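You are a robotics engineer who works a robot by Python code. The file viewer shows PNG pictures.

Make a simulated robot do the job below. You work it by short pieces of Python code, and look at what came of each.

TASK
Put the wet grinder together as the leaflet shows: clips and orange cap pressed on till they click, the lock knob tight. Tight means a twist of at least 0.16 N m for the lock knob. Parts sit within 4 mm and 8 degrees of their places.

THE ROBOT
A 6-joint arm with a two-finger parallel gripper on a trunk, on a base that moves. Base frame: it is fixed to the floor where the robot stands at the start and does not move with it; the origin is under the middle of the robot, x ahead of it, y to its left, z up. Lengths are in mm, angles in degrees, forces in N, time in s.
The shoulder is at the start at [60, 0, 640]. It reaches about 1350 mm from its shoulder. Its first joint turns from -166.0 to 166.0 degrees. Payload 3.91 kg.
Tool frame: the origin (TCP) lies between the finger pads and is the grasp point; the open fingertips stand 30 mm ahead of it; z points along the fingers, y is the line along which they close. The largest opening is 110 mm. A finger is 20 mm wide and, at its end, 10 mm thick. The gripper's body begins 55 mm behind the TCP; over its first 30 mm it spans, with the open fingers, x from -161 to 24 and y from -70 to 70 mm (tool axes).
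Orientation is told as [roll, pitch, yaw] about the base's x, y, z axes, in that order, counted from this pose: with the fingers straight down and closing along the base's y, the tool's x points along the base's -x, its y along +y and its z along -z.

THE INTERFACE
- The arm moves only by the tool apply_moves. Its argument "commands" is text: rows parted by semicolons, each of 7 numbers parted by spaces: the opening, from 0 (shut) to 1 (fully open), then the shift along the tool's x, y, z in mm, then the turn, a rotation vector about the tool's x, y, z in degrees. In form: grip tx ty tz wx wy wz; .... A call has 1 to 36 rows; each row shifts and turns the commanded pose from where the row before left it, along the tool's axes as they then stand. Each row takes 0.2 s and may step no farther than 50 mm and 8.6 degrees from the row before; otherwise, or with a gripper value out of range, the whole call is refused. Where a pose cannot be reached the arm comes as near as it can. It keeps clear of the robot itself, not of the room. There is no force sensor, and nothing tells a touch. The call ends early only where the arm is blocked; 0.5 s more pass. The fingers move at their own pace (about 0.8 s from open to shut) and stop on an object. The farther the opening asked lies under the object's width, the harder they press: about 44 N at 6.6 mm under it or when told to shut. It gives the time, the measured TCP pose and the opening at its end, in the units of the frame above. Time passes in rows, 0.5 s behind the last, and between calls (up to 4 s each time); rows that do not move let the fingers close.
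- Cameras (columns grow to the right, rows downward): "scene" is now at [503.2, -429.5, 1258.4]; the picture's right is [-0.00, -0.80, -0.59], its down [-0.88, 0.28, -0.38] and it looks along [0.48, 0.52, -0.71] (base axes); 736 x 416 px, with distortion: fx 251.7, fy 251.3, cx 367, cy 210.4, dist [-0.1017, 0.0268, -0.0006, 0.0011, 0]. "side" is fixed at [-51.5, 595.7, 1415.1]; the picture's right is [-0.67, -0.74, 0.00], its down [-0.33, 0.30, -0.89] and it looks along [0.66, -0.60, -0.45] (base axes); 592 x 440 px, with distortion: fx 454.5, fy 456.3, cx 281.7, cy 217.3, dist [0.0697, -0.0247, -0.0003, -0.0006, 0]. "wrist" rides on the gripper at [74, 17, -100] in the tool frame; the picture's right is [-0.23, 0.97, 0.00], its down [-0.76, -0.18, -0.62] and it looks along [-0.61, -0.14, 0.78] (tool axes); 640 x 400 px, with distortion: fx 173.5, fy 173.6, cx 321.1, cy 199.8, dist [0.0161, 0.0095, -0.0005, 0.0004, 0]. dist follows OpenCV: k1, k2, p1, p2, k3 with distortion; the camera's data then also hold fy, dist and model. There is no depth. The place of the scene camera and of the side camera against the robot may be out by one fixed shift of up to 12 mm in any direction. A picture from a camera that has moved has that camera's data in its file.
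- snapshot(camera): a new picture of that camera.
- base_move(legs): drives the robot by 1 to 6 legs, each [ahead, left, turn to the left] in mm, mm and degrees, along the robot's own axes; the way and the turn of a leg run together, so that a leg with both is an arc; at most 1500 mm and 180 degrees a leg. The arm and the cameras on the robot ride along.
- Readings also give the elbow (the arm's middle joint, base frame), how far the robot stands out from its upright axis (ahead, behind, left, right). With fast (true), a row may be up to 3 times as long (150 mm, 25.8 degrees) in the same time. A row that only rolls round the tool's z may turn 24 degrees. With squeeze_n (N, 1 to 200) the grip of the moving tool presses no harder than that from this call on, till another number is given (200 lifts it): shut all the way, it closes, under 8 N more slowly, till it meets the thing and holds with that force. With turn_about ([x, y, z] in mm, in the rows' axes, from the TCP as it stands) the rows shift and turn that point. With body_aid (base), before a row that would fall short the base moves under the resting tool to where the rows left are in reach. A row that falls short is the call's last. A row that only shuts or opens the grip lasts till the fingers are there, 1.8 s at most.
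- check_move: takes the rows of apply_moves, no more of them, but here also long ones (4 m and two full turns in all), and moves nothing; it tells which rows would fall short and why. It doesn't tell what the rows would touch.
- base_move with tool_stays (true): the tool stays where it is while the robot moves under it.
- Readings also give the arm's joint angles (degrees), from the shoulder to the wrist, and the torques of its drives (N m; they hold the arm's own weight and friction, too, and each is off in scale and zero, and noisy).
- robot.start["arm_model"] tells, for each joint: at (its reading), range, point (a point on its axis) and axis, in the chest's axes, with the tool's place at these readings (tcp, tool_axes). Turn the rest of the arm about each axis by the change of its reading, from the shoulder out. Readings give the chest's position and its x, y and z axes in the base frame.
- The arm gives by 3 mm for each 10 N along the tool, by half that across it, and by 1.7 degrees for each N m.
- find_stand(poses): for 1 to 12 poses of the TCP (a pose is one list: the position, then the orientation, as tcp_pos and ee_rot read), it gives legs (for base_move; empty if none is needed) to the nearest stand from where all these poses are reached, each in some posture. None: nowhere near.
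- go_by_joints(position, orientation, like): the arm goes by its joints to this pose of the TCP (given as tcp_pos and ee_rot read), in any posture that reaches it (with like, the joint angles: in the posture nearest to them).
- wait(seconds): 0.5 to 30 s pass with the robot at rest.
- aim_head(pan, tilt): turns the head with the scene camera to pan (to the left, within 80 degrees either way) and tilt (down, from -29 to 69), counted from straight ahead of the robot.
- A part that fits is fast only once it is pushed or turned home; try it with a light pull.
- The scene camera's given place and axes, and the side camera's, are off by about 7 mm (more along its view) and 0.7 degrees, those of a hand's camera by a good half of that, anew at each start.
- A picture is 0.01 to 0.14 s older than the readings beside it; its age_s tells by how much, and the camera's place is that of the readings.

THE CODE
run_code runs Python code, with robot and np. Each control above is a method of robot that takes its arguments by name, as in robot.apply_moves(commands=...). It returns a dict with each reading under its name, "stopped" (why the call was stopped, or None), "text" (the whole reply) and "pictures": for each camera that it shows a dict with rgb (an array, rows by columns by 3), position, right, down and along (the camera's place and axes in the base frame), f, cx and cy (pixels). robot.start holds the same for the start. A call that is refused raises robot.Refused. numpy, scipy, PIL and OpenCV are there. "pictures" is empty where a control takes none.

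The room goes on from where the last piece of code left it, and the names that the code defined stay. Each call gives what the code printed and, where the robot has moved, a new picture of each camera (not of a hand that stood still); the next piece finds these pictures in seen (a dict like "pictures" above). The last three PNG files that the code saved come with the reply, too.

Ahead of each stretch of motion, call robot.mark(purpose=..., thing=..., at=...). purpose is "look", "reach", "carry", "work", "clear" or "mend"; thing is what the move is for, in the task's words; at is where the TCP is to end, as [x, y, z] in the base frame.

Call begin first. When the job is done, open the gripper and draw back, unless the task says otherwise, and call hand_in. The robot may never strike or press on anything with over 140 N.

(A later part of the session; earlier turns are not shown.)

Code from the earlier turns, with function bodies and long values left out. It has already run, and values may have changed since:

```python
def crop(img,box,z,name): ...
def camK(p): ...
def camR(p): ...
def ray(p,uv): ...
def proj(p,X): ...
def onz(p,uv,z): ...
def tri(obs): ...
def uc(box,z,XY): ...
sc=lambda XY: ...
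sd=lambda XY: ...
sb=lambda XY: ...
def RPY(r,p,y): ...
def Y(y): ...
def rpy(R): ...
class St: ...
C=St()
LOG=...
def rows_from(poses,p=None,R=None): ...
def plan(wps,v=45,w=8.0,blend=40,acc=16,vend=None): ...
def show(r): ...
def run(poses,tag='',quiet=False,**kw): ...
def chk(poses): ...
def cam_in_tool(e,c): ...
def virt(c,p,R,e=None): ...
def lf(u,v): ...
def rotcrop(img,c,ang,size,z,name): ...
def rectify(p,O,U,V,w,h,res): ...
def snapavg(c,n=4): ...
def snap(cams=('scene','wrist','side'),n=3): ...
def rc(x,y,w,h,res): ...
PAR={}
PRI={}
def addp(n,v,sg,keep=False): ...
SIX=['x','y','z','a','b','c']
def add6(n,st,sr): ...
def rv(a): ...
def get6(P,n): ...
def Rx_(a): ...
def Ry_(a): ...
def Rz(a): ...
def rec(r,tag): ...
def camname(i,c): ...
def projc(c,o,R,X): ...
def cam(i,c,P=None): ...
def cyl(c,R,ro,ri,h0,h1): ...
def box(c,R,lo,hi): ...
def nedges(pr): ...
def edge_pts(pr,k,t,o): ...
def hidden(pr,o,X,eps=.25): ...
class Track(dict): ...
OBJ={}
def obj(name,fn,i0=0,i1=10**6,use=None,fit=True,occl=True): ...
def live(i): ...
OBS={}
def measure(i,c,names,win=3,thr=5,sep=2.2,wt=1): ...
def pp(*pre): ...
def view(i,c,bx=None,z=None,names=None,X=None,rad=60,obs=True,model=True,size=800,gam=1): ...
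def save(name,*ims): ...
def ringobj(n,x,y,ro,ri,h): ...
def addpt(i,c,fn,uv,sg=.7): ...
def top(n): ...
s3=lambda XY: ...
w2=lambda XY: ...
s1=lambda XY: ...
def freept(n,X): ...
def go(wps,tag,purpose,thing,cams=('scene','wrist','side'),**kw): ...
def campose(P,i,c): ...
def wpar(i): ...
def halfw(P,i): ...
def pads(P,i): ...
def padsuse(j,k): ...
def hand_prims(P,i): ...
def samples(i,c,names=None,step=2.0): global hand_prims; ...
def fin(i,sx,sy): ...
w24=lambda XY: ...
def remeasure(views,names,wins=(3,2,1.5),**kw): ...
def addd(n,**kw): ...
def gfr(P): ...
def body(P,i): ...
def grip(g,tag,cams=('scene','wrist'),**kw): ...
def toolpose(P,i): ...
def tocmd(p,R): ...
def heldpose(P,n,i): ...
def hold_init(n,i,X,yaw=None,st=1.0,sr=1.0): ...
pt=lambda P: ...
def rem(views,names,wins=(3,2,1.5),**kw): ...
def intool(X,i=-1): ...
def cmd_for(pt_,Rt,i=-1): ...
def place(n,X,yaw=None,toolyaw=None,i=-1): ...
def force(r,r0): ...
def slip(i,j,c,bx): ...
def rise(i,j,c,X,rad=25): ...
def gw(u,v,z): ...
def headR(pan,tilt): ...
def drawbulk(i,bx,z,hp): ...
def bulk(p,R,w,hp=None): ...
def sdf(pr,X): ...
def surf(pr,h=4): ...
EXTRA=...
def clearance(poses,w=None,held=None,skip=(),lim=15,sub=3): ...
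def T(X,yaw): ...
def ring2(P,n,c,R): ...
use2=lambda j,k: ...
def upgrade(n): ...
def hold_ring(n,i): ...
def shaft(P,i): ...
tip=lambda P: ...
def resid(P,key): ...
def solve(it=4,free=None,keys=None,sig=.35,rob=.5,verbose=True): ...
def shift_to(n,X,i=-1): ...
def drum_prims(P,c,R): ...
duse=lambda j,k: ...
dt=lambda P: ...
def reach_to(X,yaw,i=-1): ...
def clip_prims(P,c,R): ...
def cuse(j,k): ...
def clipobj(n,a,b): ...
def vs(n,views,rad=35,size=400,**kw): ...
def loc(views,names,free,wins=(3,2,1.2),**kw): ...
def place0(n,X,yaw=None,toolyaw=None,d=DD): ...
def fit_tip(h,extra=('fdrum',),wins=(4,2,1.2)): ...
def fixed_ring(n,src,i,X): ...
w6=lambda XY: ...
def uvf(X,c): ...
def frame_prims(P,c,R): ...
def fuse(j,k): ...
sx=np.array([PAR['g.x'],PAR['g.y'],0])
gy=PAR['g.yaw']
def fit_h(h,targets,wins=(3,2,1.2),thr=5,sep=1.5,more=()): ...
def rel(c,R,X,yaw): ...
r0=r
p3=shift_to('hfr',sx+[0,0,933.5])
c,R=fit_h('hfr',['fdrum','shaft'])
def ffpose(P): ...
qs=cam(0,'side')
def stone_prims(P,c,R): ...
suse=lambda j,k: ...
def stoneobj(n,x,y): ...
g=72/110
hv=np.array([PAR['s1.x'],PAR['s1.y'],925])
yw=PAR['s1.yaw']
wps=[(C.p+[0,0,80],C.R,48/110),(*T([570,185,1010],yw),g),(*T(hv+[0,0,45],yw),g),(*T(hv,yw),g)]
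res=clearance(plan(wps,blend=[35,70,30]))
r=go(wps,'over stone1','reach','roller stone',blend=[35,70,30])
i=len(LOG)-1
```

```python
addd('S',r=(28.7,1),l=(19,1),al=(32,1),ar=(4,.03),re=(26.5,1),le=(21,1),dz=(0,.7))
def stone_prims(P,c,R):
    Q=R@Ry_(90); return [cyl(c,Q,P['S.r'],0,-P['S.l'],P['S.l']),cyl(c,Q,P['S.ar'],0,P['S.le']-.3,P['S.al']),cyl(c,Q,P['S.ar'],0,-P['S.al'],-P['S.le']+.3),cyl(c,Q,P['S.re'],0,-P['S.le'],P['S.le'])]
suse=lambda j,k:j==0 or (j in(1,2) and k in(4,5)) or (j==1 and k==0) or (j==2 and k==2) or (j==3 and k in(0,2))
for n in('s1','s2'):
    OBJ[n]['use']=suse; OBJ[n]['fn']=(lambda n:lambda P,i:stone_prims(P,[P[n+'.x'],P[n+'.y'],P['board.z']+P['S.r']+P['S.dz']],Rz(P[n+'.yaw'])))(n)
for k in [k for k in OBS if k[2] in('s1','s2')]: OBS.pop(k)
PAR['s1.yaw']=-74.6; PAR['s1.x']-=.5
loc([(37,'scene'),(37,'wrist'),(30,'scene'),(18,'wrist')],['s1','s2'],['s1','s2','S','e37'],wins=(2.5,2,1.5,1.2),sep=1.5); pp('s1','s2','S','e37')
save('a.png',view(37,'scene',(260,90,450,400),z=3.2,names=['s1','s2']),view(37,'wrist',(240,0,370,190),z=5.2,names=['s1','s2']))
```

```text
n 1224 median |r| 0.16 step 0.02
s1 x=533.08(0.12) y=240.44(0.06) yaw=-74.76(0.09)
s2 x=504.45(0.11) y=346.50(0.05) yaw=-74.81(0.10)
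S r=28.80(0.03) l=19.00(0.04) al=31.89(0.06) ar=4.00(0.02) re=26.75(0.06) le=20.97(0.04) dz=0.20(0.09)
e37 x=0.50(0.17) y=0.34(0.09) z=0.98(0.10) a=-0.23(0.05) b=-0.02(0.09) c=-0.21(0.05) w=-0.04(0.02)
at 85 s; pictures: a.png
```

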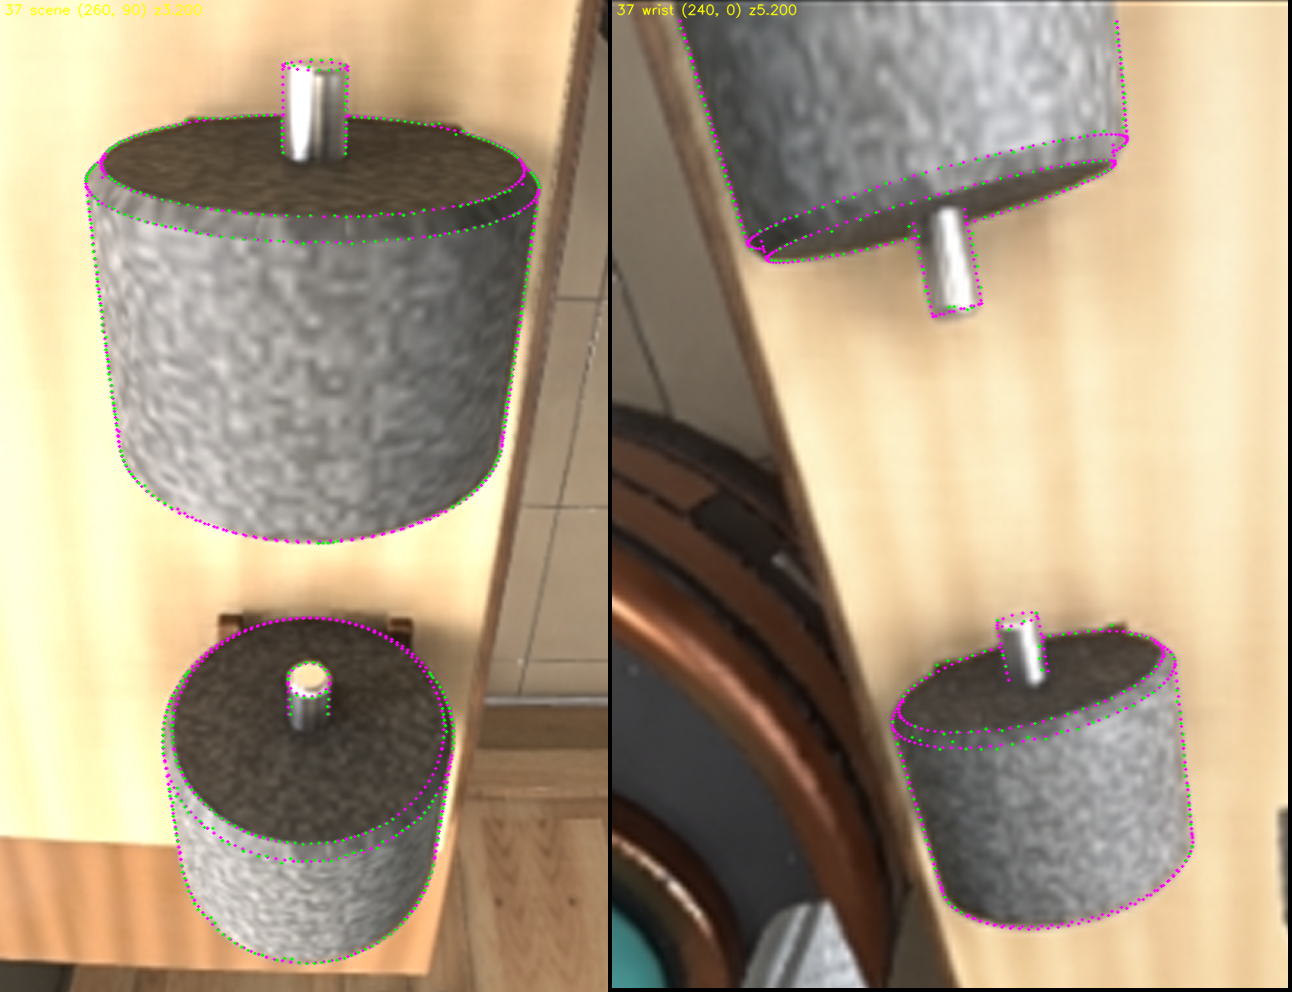

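```python
def stone_c(n): return np.array([PAR[n+'.x'],PAR[n+'.y'],PAR['board.z']+PAR['S.r']+PAR['S.dz']])
def fw(u,v,z): c,R=ffpose(PAR); return c+R@np.array([u,v,z])
def pick_stone(n,toolyaw):
    i=len(LOG)-1; t,_=get6(PAR,LOG[i]['pose']); gp=stone_c(n)+[0,0,24.3]
    wps=[(*tocmd(gp-t*[1,1,.5],Y(toolyaw)),70/110)]; res=clearance(plan(wps))
    r=go(wps,'at '+n,'reach','roller stone',v=24,acc=10,cams=None)
    r=grip(0,n+' gripped'); i=len(LOG)-1; assert 53<r['gripper_width']<60
    OBJ[n]['i1']=i-1; h='h'+n; hold_init(h,i,stone_c(n),yaw=PAR[n+'.yaw']); obj(h,lambda P,k:stone_prims(P,*heldpose(P,h,k)),i0=i,use=suse)
    loc([(i,'scene'),(i,'wrist')],[h,'pads'],[h,'e%d'%i],wins=(5,3,2,1.2),sep=1.6,thr=6); pp(h)
pick_stone('s1',PAR['s1.yaw'])
fy=PAR['ffr.yaw']; tg=fw(58,0,0); tg[2]=0
wps=[(C.p+[0,0,130],C.R,0),(*place0('hs1',[790,-150,1070],yaw=fy),0),(*place0('hs1',tg+[0,0,1070],yaw=fy),0),(*place0('hs1',tg+[0,0,990],yaw=fy),0,22)]
bl=[70,60,22]; res=clearance(plan(wps,blend=bl),w=57,held='hs1')
save('a.png',view(-1,'scene',(140,60,560,416),z=2.3,names=['hs1']),view(-1,'wrist',(270,120,390,240),z=6,names=['hs1']))
```

```text
clearance (4 rows): finger-s1 5.6@3
[38] at s1 rows 5 t 86.9 cmd [532.7  240.08 863.02] [  0.18  -0.07 -74.76] | err [1.1  2.42 3.38] [-0.01  0.29 -0.14] w 69.3 stop None
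   q [-42.8, -10.9, 0.0, 122.6, 0.0, 68.2, 117.7] tau [1.08, -12.91, 0.11, -24.42, 0.37, 0.25, 0.04]
[39] s1 gripped rows 1 t 87.9 cmd [532.7  240.08 863.02] [  0.18  -0.07 -74.76] | err [0.9  2.32 3.38] [-0.01  0.29 -0.14] w 57.1 stop None
   q [-42.8, -10.9, 0.0, 122.6, 0.0, 68.3, 117.8] tau [1.08, -12.9, 0.53, -24.73, 0.61, 0.14, 0.16]
n 564 median |r| 0.17 step 0.00
hs1 x=0.52(0.03) y=-0.02(0.02) z=24.21(0.02) a=-0.00(1.00) b=-0.05(0.05) c=0.37(0.04)
clearance (24 rows): held-board 2.9@0; held-ffr 4.1@23; held-shaft 12.8@18; held-fdrum 13.4@23
at 88 s; pictures: scene, wrist, side, a.png
```

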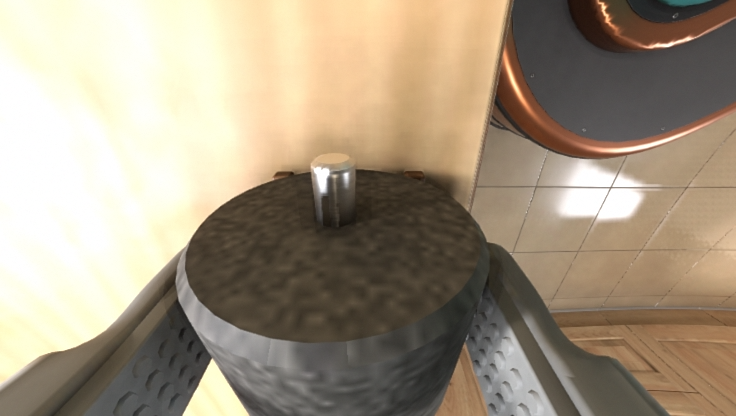

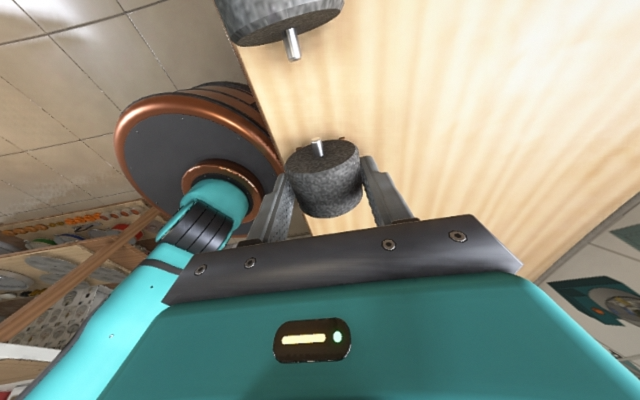

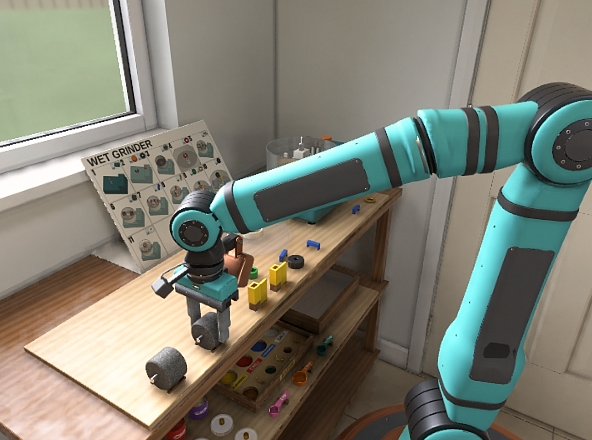

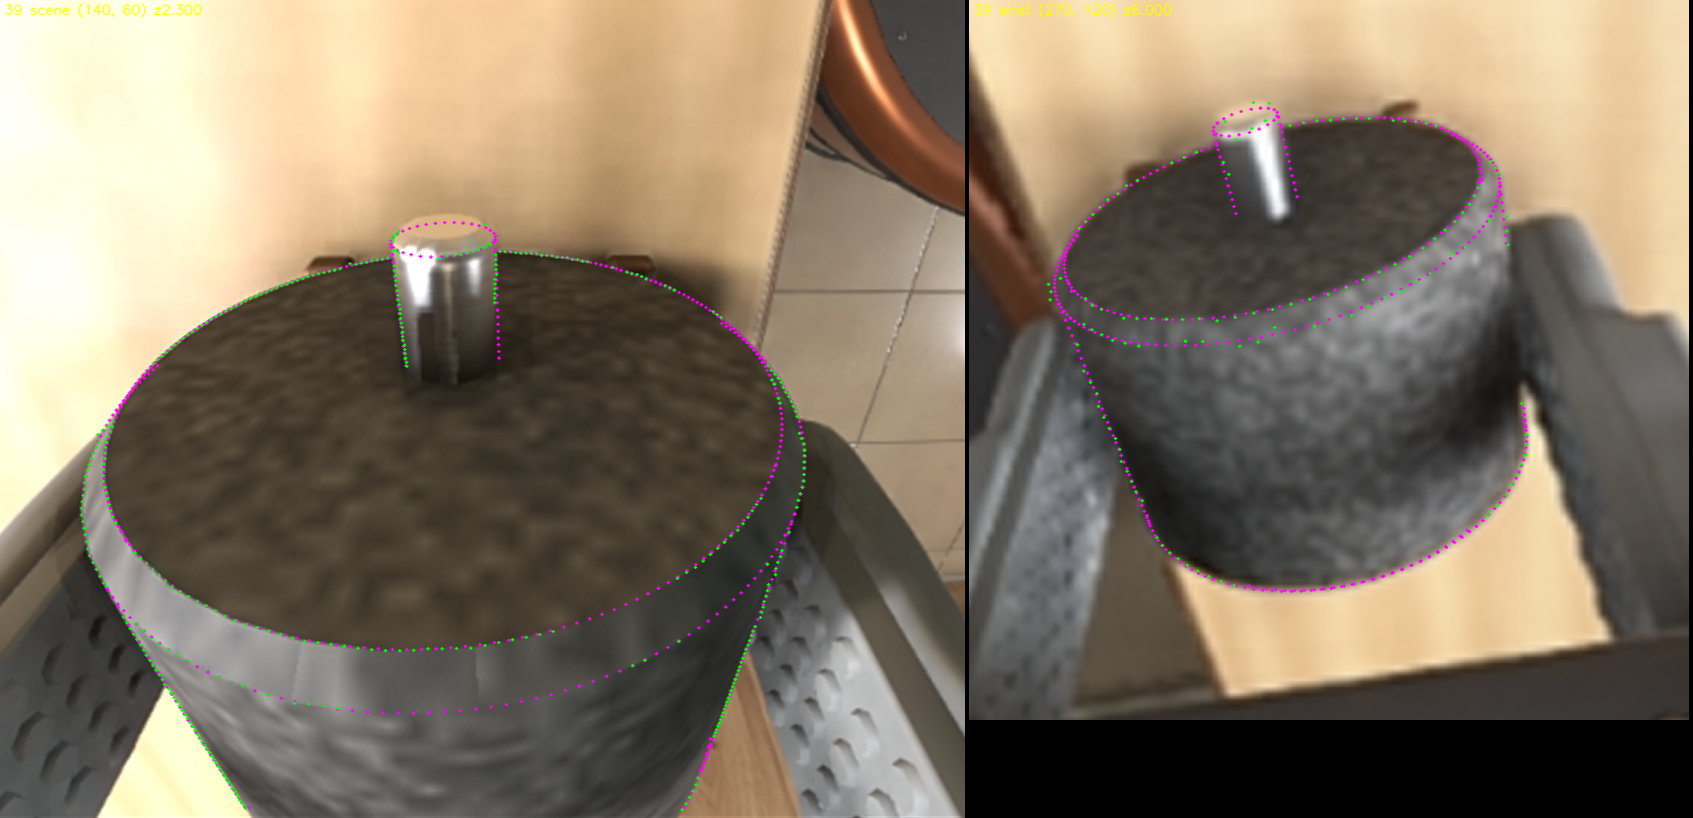

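```python
r=go(wps,'stone1 over forks','carry','roller stone',blend=bl); i=len(LOG)-1
c,R=fit_h('hs1',['ffr','fdrum','shaft']); rel(c,R,fw(58,0,0),PAR['ffr.yaw'])
save('a.png',view(i,'scene',(140,0,560,416),z=2.2,names=['hs1','ffr']),view(i,'wrist',(220,0,440,240),z=3.8,names=['hs1','ffr','shaft']))
```

```text
[40] stone1 over forks rows 24 t 94.0 cmd [ 877.79 -377.69 1014.68] [  0.17  -0.02 -75.01] | err [0.91 1.09 1.32] [0.04 0.3  0.11] w 57.1 stop None
   q [24.2, 14.7, 0.0, 77.7, 0.0, 87.5, 50.8] tau [0.61, -41.74, 0.11, -25.83, 0.33, 0.05, 0.11]
n 2476 median |r| 0.18 step 0.01
e40 x=0.28(0.03) y=0.02(0.02) z=0.46(0.03) a=-0.05(0.03) b=0.11(0.02) c=0.07(0.02) w=0.08(0.02)
hs1 x=0.52(0.02) y=-0.02(0.01) z=24.20(0.01) a=-0.01(1.00) b=-0.02(0.03) c=0.35(0.03)
held - target (u,v,z) [ 0.02  0.04 55.72] tilt [0.   0.11] yaw 0.05
at 94 s; pictures: scene, wrist, side, a.png
```

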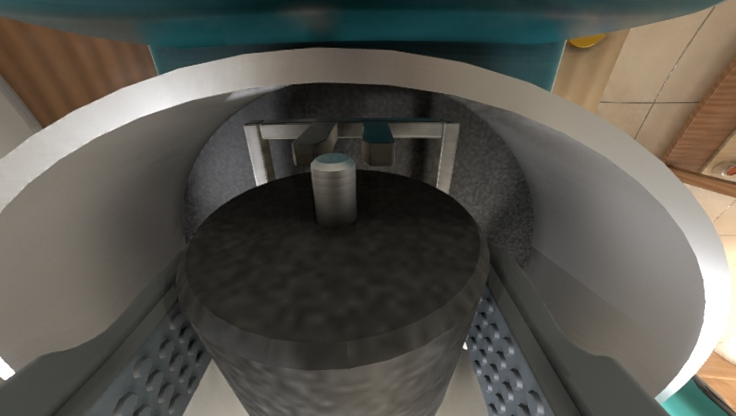

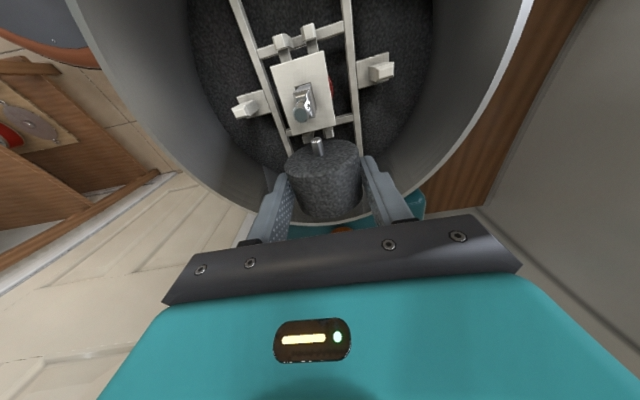

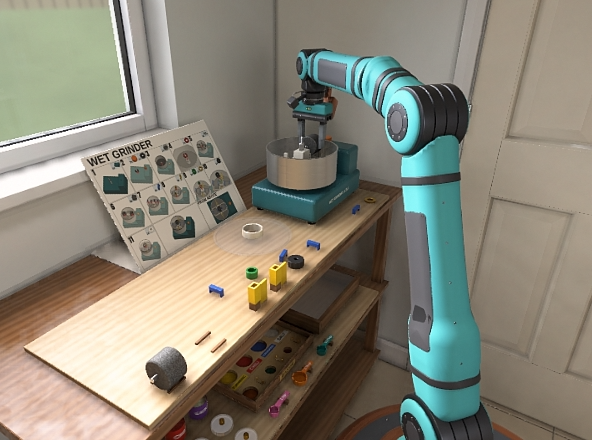

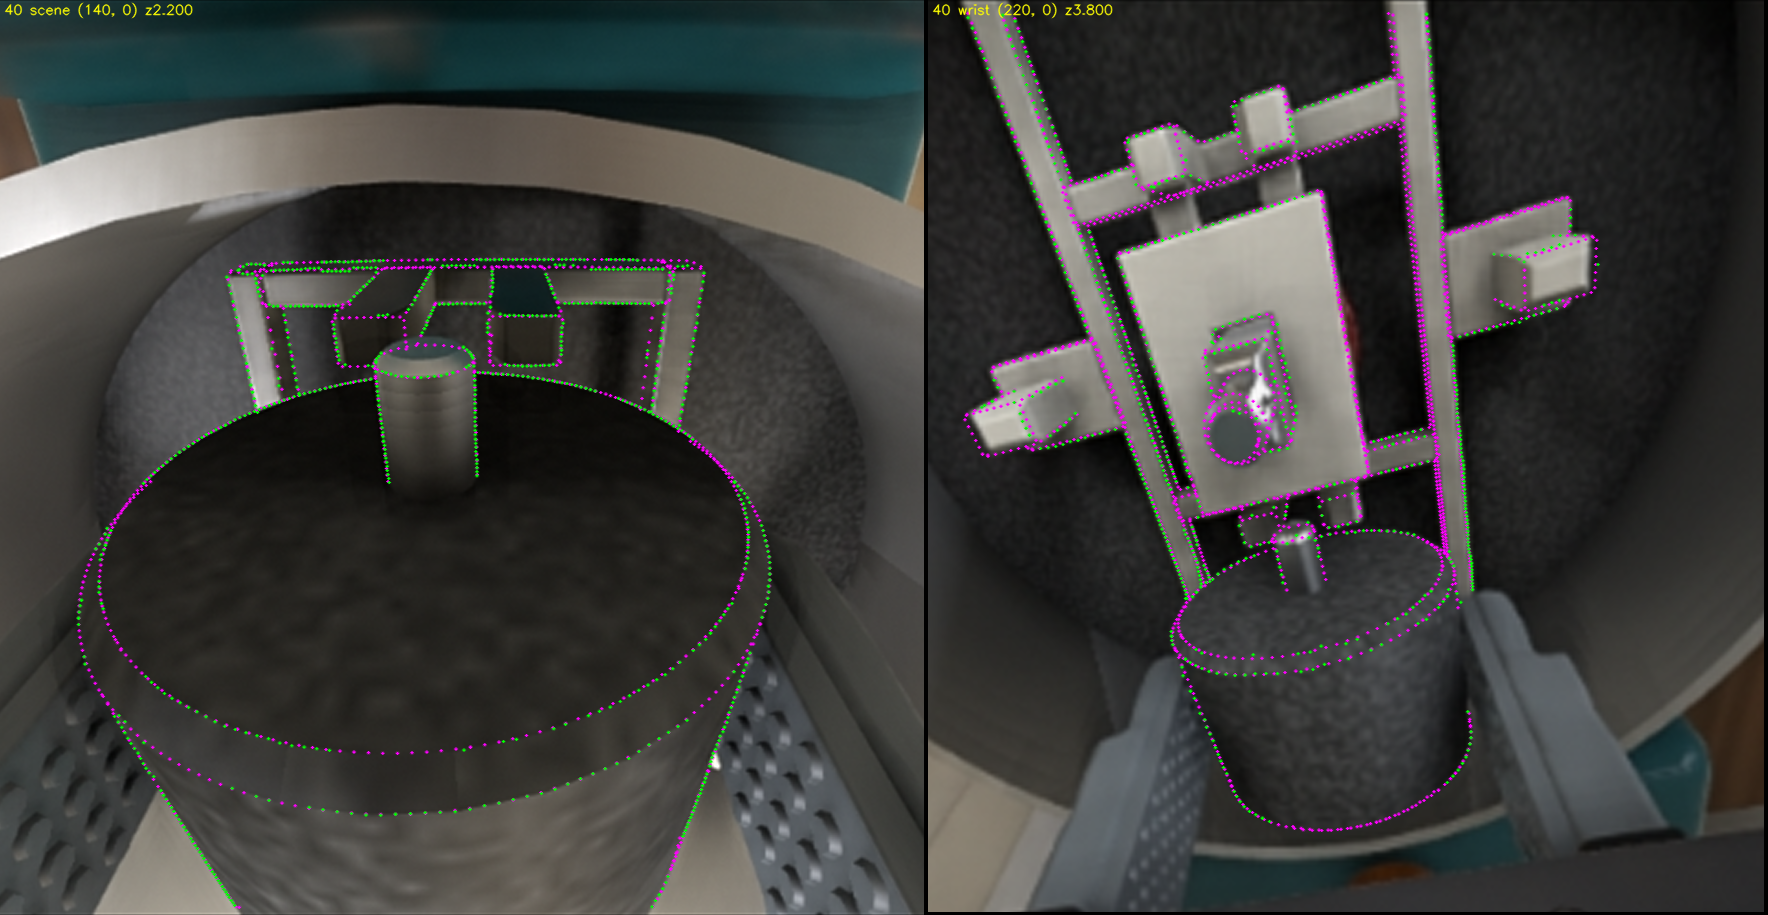

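```python
r0=r; zs=PAR['fdrum.z']+PAR['drum.hf']+29; print(zs)
def set_stone(h,u):
    tg=fw(u,0,0); tg[2]=0
    wps=[(shift_to(h,tg+[0,0,970]),C.R,0,8),(shift_to(h,tg+[0,0,zs+.3]),C.R,0,10)]
    res=clearance(plan(wps,v=10,acc=6,blend=2),w=57,held=h); assert all(v[0]>5 for k,v in res.items() if k[0] in('head','palm','wcam'))
    r=go(wps,'stone down','carry','roller stone',v=10,acc=6,blend=2); force(r,r0)
    c,R=fit_h(h,['ffr','shaft']); rel(c,R,fw(u,0,0),PAR['ffr.yaw']); return c
c=set_stone('hs1',58)
```

```text
949.5442154822886
clearance (6 rows): held-fdrum 0.0@5; held-ffr 0.5@2; finger-ffr 1.4@5; held-fred 7.4@5; head-fcap 11.4@5
[41] stone down rows 6 t 95.7 cmd [ 877.88 -377.7   974.05] [  0.17  -0.02 -75.01] | err [1.32 1.4  0.65] [0.02 0.39 0.11] w 57.1 stop None
   q [24.2, 14.6, 0.0, 82.1, 0.0, 83.3, 50.8] tau [1.09, -42.37, 0.58, -27.75, 0.17, 0.13, 0.14]
   force up: elbow -3.5 N, shoulder -0.8 N
n 1870 median |r| 0.18 step 0.06
e41 x=-0.08(0.04) y=0.47(0.03) z=-0.42(0.09) a=0.26(0.04) b=0.05(0.03) c=0.11(0.03) w=0.13(0.09)
hs1 x=0.52(0.02) y=-0.02(0.01) z=24.20(0.01) a=-0.01(1.00) b=-0.02(0.03) c=0.35(0.03)
held - target (u,v,z) [-0.65 -0.18 14.22] tilt [ 0.29 -0.02] yaw 0.09
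at 96 s; pictures: scene, wrist, side
```

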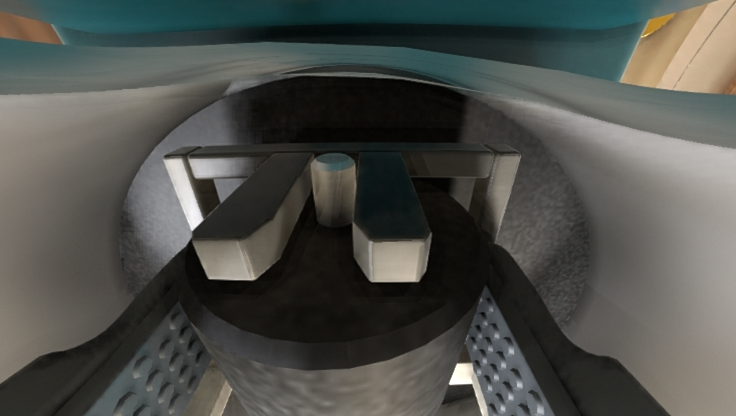

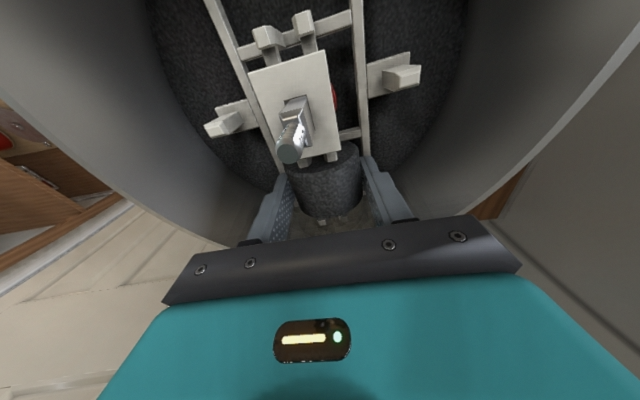

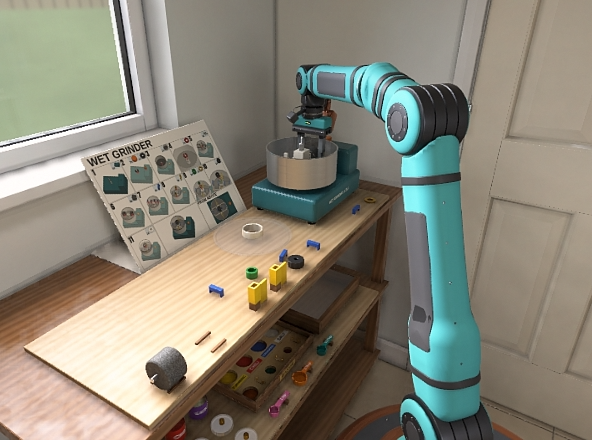

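```python
def release_stone(n,c):
    robot.mark(purpose='clear',thing='roller stone',at=C.p.tolist())
    r=run([(C.p+[0,0,.5],C.R,68/110)],n+' released'); snap(); i=len(LOG)-1
    OBJ['h'+n]['i1']=i-1; f='f'+n; addd(f,x=(c[0],1.5),y=(c[1],1.5),z=(c[2]-.5,2),yaw=(PAR['ffr.yaw'],1),b=(0,1))
    obj(f,lambda P,k:stone_prims(P,[P[f+'.x'],P[f+'.y'],P[f+'.z']],Rz(P[f+'.yaw'])@Ry_(P[f+'.b'])),i0=i,use=suse)
    for k in SIX: PAR['e%d.%s'%(i,k)]=PAR['e%d.%s'%(i-1,k)]
    loc([(i,'scene'),(i,'wrist')],['ffr','pads','shaft'],['e%d'%i],sep=1.5)
    loc([(i,'scene'),(i,'wrist')],[f],[f],wins=(6,3,2,1.2),sep=1.5,thr=3); pp('e%d'%i,f)
    print('stone in frame',ffpose(PAR)[1].T@(np.array([PAR[f+'.'+k] for k in 'xyz'])-ffpose(PAR)[0]))
    save('a.png',view(i,'scene',(140,100,560,416),z=2.2,names=[f,'ffr'],gam=.6),view(i,'wrist',(250,100,400,240),z=5,names=[f,'ffr'],gam=.6))
release_stone('s1',c)
g=72/110; hv=stone_c('s2')+[0,0,84]; yw=PAR['s2.yaw']+180
wps=[(C.p+[0,0,115],C.R,68/110),(*T([700,-10,1075],15),g),(*T(hv+[0,0,70],yw),g),(*T(hv,yw),g)]
bl=[35,100,45]; res=clearance(plan(wps,blend=bl,w=8.4))
```

```text
[42] s1 released rows 1 t 96.4 cmd [ 877.88 -377.7   974.55] [  0.17  -0.02 -75.01] | err [1.52 1.3  0.45] [0.09 0.51 0.21] w 68.4 stop None
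   q [24.2, 14.7, 0.0, 82.0, 0.0, 83.4, 50.8] tau [1.02, -39.99, 0.01, -25.48, 0.34, 0.14, 0.15]
n 741 median |r| 0.35 step 0.03
n 104 median |r| 0.12 step 0.03
e42 x=-0.84(0.05) y=0.69(0.02) z=-0.00(0.07) a=-0.17(0.03) b=0.07(0.03) c=-0.55(0.04) w=-0.04(0.09)
fs1 x=878.35(0.15) y=-375.45(0.35) z=949.96(0.39) yaw=-75.21(0.27) b=0.43(0.38)
stone in frame [56.36  0.63 15.21]
clearance (28 rows): finger-fs1 4.4@0; finger-ffr 5.1@0
at 96 s; pictures: scene, wrist, side, a.png
```

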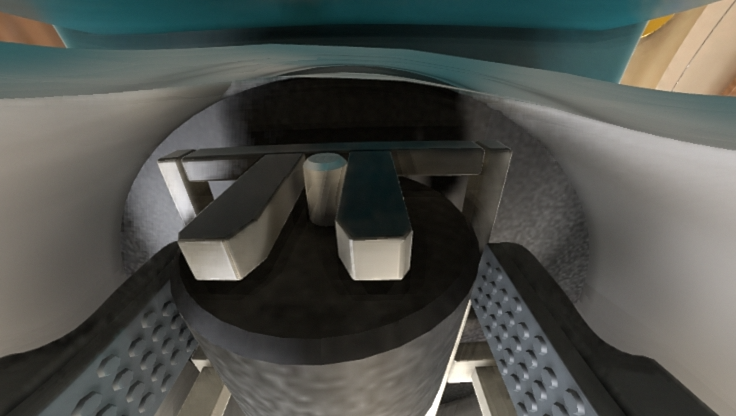

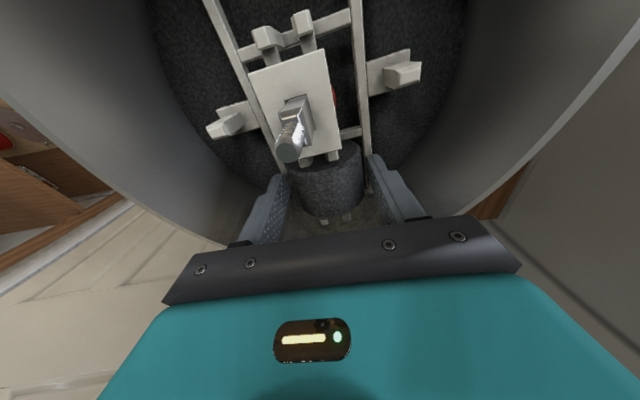

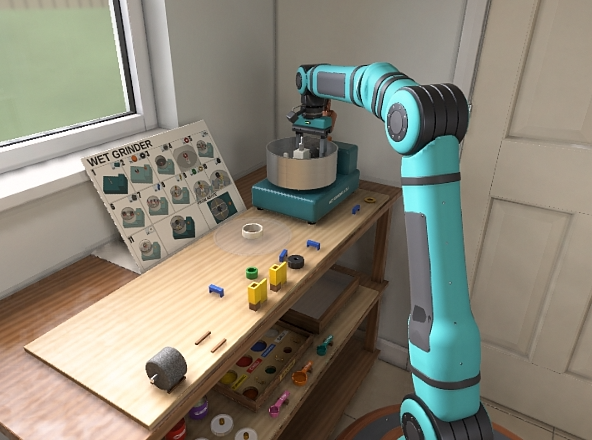

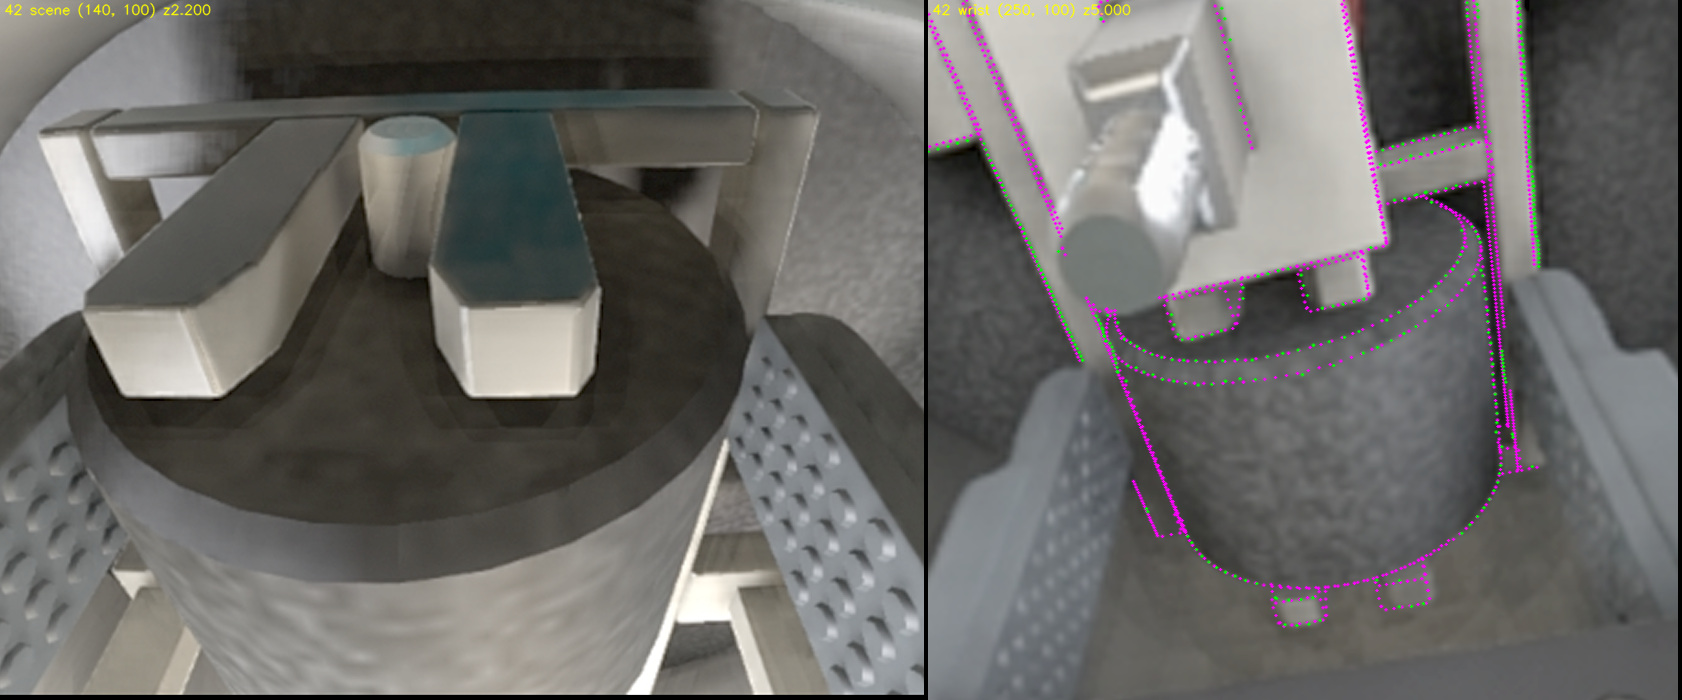

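```python
_hidden=hidden
def hidden(pr,o,X,eps=.25):
    if pr[0]=='cyl' and pr[3][0]>100 and pr[3][1]>90 and sdf(pr,o[None])[0]<4: return np.zeros(len(X),bool)
    return _hidden(pr,o,X,eps)
LOOSE=['ffr','fs1','fs2']
def forget(*names):
    for k in [k for k in OBS if k[2] in names]: OBS.pop(k)
    for n in names:
        for p_ in PAR:
            if p_.startswith(n+'.') and n!='ffr': PRI[p_]=(PAR[p_],PRI[p_][1])
forget('ffr','fs1'); PAR['ffr.yaw']+=1
for k in SIX: PAR['e42.'+k]=PAR['e41.'+k]
loc([(42,'scene'),(42,'wrist')],['ffr','pads','shaft','fs1'],['ffr','fs1'],wins=(10,6,3),sep=1.5)
loc([(42,'scene'),(42,'wrist')],['ffr','pads','shaft','fs1'],['e42','ffr','fs1'],wins=(3,2,1.2),sep=1.5); pp('e42','ffr','fs1')
print('stone in frame',ffpose(PAR)[1].T@(np.array([PAR['fs1.'+k] for k in 'xyz'])-ffpose(PAR)[0]))
save('b.png',view(42,'scene',(140,100,560,416),z=2.2,names=['fs1','ffr'],gam=.6),view(42,'wrist',(220,0,440,240),z=3,names=['fs1','ffr','shaft'],gam=.6))
r=go(wps,'over stone2','reach','roller stone',blend=bl,w=8.4); i=len(LOG)-1
loc([(i,'scene'),(i,'wrist')],['s2','pads'],['e%d'%i],wins=(5,3,2),sep=1.5); solve(2); pp('s2','e%d'%i,'sh','W')
save('a.png',view(i,'scene',(200,40,520,416),z=2.5,names=['s2','pads']),view(i,'wrist',(230,0,420,220),z=4.2,names=['s2','pads']))
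```

```text
n 2112 median |r| 0.45 step 0.08
n 2040 median |r| 0.29 step 0.03
e42 x=0.12(0.11) y=1.10(0.09) z=0.12(0.23) a=0.03(0.08) b=0.23(0.08) c=0.15(0.09) w=-0.12(0.02)
ffr x=863.16(0.11) y=-320.96(0.12) z=934.84(0.21) yaw=-73.47(0.09) a=-0.06(0.09) b=0.08(0.09)
fs1 x=878.88(0.13) y=-374.79(0.12) z=950.26(0.24) yaw=-74.15(0.11) b=0.99(0.14)
stone in frame [56.06 -0.26 15.49]
[43] over stone2 rows 28 t 103.2 cmd [504.38 346.51 923.08] [ -0.18   0.07 105.19] | err [2.12 3.09 2.92] [ 0.02  0.19 -0.19] w 71.7 stop None
   q [-53.6, -6.4, 0.0, 112.0, -0.1, 74.4, -51.3] tau [1.42, -18.66, 0.59, -25.51, 0.51, 0.19, 0.14]
n 611 median |r| 0.20 step 0.01
n 40190 median |r| 0.18 step 0.15
s2 x=503.94(0.27) y=346.66(0.26) yaw=-74.57(0.09)
e43 x=0.60(0.29) y=0.35(0.27) z=0.28(0.31) a=-0.07(0.07) b=-0.04(0.10) c=-0.18(0.08) w=0.21(0.05)
sh x=-2.91(0.01) y=3.13(0.01) z=-2.91(0.07)
W a=0.04(0.03) b=0.19(0.03)
at 103 s; pictures: scene, wrist, side, b.png, a.png
```

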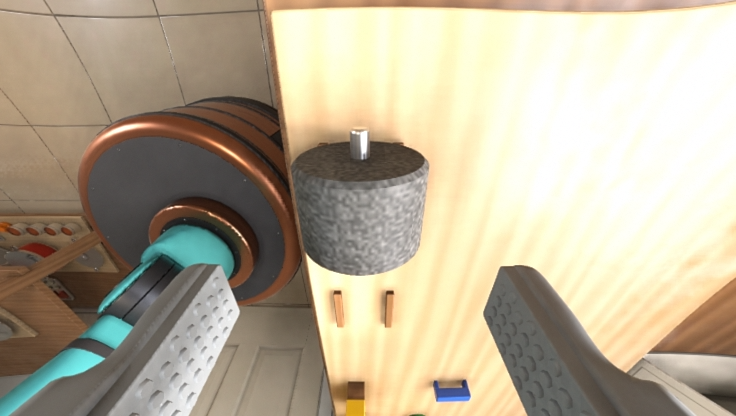

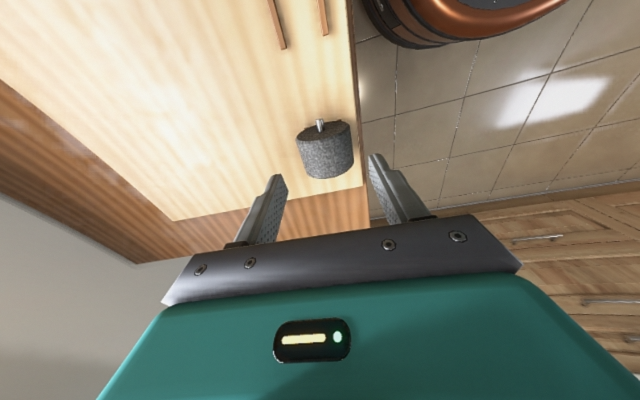

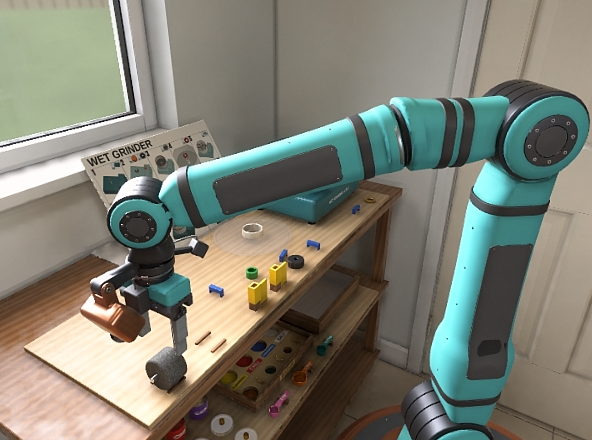

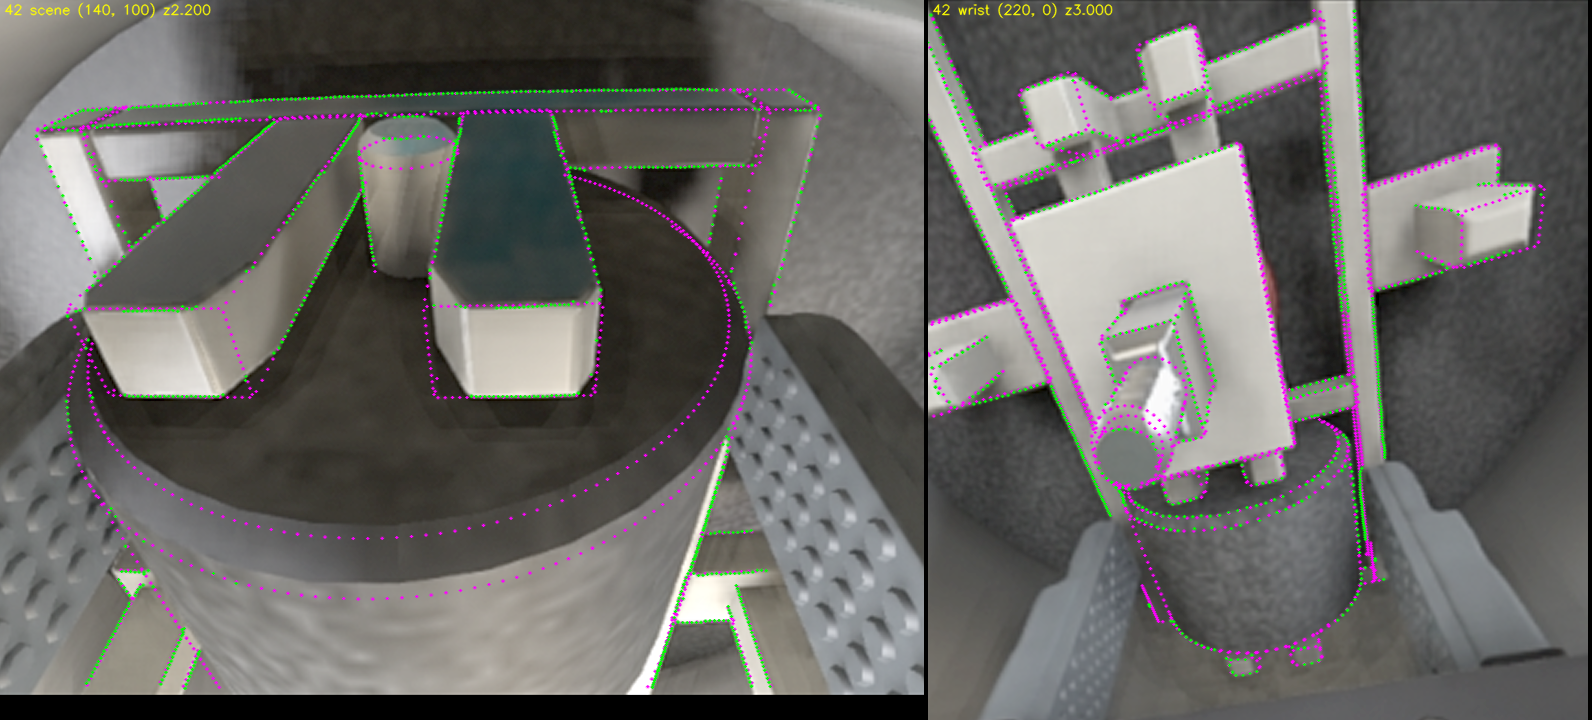

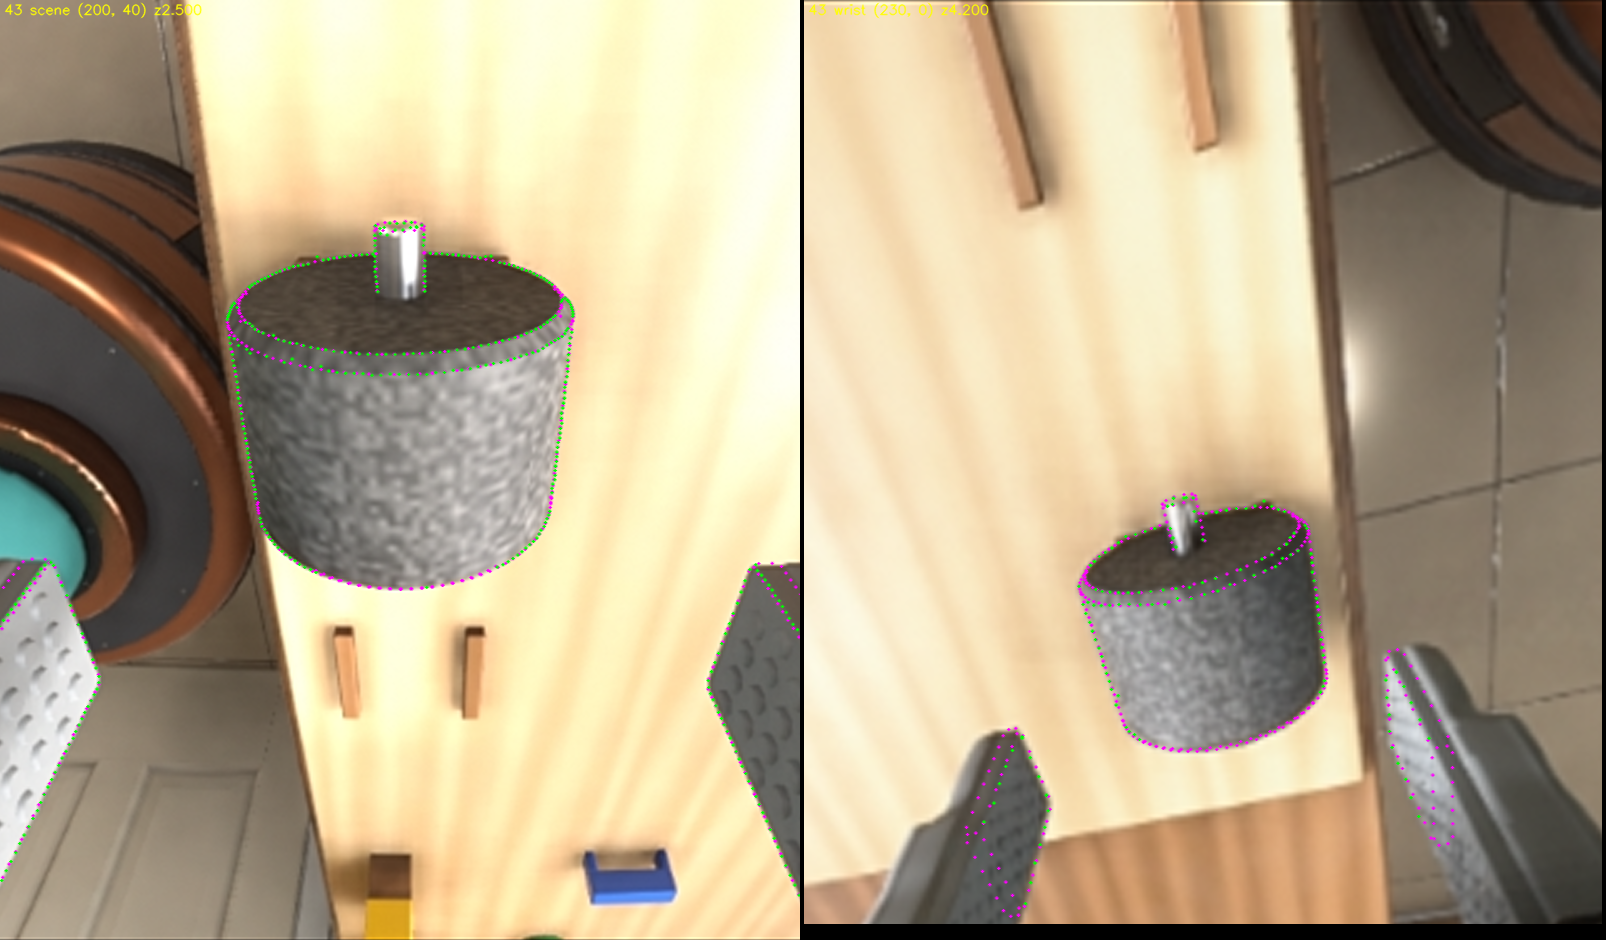

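```python
forget('fs1')
pick_stone('s2',PAR['s2.yaw']+180)
fy=PAR['ffr.yaw']; tg=fw(-58,0,0); tg[2]=0
wps=[(C.p+[0,0,120],C.R,0),(*place0('hs2',[770,-120,1050],yaw=fy),0),(*place0('hs2',tg+[0,0,1050],yaw=fy),0),(*place0('hs2',tg+[0,0,990],yaw=fy),0,22)]
bl=[70,60,20]; res=clearance(plan(wps,blend=bl),w=57,held='hs2'); assert all(v[0]>3 for k,v in res.items() if k[1]!='board')
r=go(wps,'stone2 over forks','carry','roller stone',blend=bl); i=len(LOG)-1
def fit_frame(h=None,others=(),wins=(4,2,1.2)):
    i=len(LOG)-1; forget('ffr',*others); V=[(i,'scene'),(i,'wrist')]; hh=[h] if h else []
    loc(V,['ffr','shaft','fdrum','pads',*hh,*others],['e%d'%i,'ffr',*hh,*others],wins=wins,sep=1.5); pp('e%d'%i,'ffr',*hh)
    for o in others: print(o,'in frame',ffpose(PAR)[1].T@(np.array([PAR[o+'.'+k] for k in 'xyz'])-ffpose(PAR)[0]),'yaw %.2f'%(PAR[o+'.yaw']-PAR['ffr.yaw']))
    if h: return heldpose(PAR,h,i)
c,R=fit_frame('hs2',['fs1']); rel(c,R,fw(-58,0,0),PAR['ffr.yaw'])
save('a.png',view(i,'scene',(140,0,560,416),z=2.2,names=['hs2','ffr']),view(i,'wrist',(220,0,440,240),z=3.8,names=['hs2','ffr','shaft','fs1']))
```

```text
clearance (4 rows): finger-s2 5.5@3
[44] at s2 rows 5 t 104.9 cmd [503.46 346.29 862.8 ] [ -0.17   0.09 105.43] | err [0.74 1.31 2.  ] [-0.18  0.24  0.07] w 69.9 stop None
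   q [-53.6, -5.0, 0.0, 117.1, -0.1, 68.1, -51.8] tau [1.1, -19.09, 0.19, -24.81, 0.5, 0.34, 0.03]
[45] s2 gripped rows 1 t 105.8 cmd [503.46 346.29 862.8 ] [ -0.17   0.09 105.43] | err [0.54 1.31 2.1 ] [-0.15  0.14  0.07] w 57.4 stop None
   q [-53.7, -5.1, 0.0, 117.2, -0.2, 67.9, -51.7] tau [1.37, -19.43, 0.85, -23.91, 0.32, 0.37, 0.09]
n 540 median |r| 0.15 step 0.00
hs2 x=-1.03(0.03) y=0.06(0.02) z=24.20(0.02) a=0.00(1.00) b=-0.20(0.06) c=-180.21(0.05)
clearance (23 rows): held-board 2.9@0; held-ffr 4.1@22; held-fdrum 12.0@22
[46] stone2 over forks rows 23 t 111.4 cmd [ 846.36 -266.55 1014.54] [ -0.17   0.3  106.77] | err [0.04 1.25 1.56] [-0.01  0.38 -0.17] w 57.4 stop None
   q [16.7, 7.8, 0.0, 86.8, -0.3, 85.2, -123.2] tau [0.33, -33.93, 0.0, -27.72, 0.54, 0.34, 0.14]
n 2444 median |r| 0.22 step 0.12
e46 x=0.23(0.10) y=-0.54(0.08) z=-0.55(0.04) a=-0.15(0.06) b=0.29(0.02) c=-0.14(0.09) w=-0.04(0.03)
ffr x=863.50(0.05) y=-320.92(0.06) z=934.80(0.09) yaw=-73.40(0.09) a=-0.08(0.05) b=-0.07(0.08)
hs2 x=-1.04(0.02) y=0.05(0.01) z=24.19(0.02) a=0.00(1.00) b=-0.17(0.04) c=-180.20(0.04)
fs1 in frame [56.1  -1.83 21.71] yaw -0.51
held - target (u,v,z) [ 0.84 -0.68 54.73] tilt [-0.1   0.32] yaw -0.17
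at 111 s; pictures: scene, wrist, side, a.png
```

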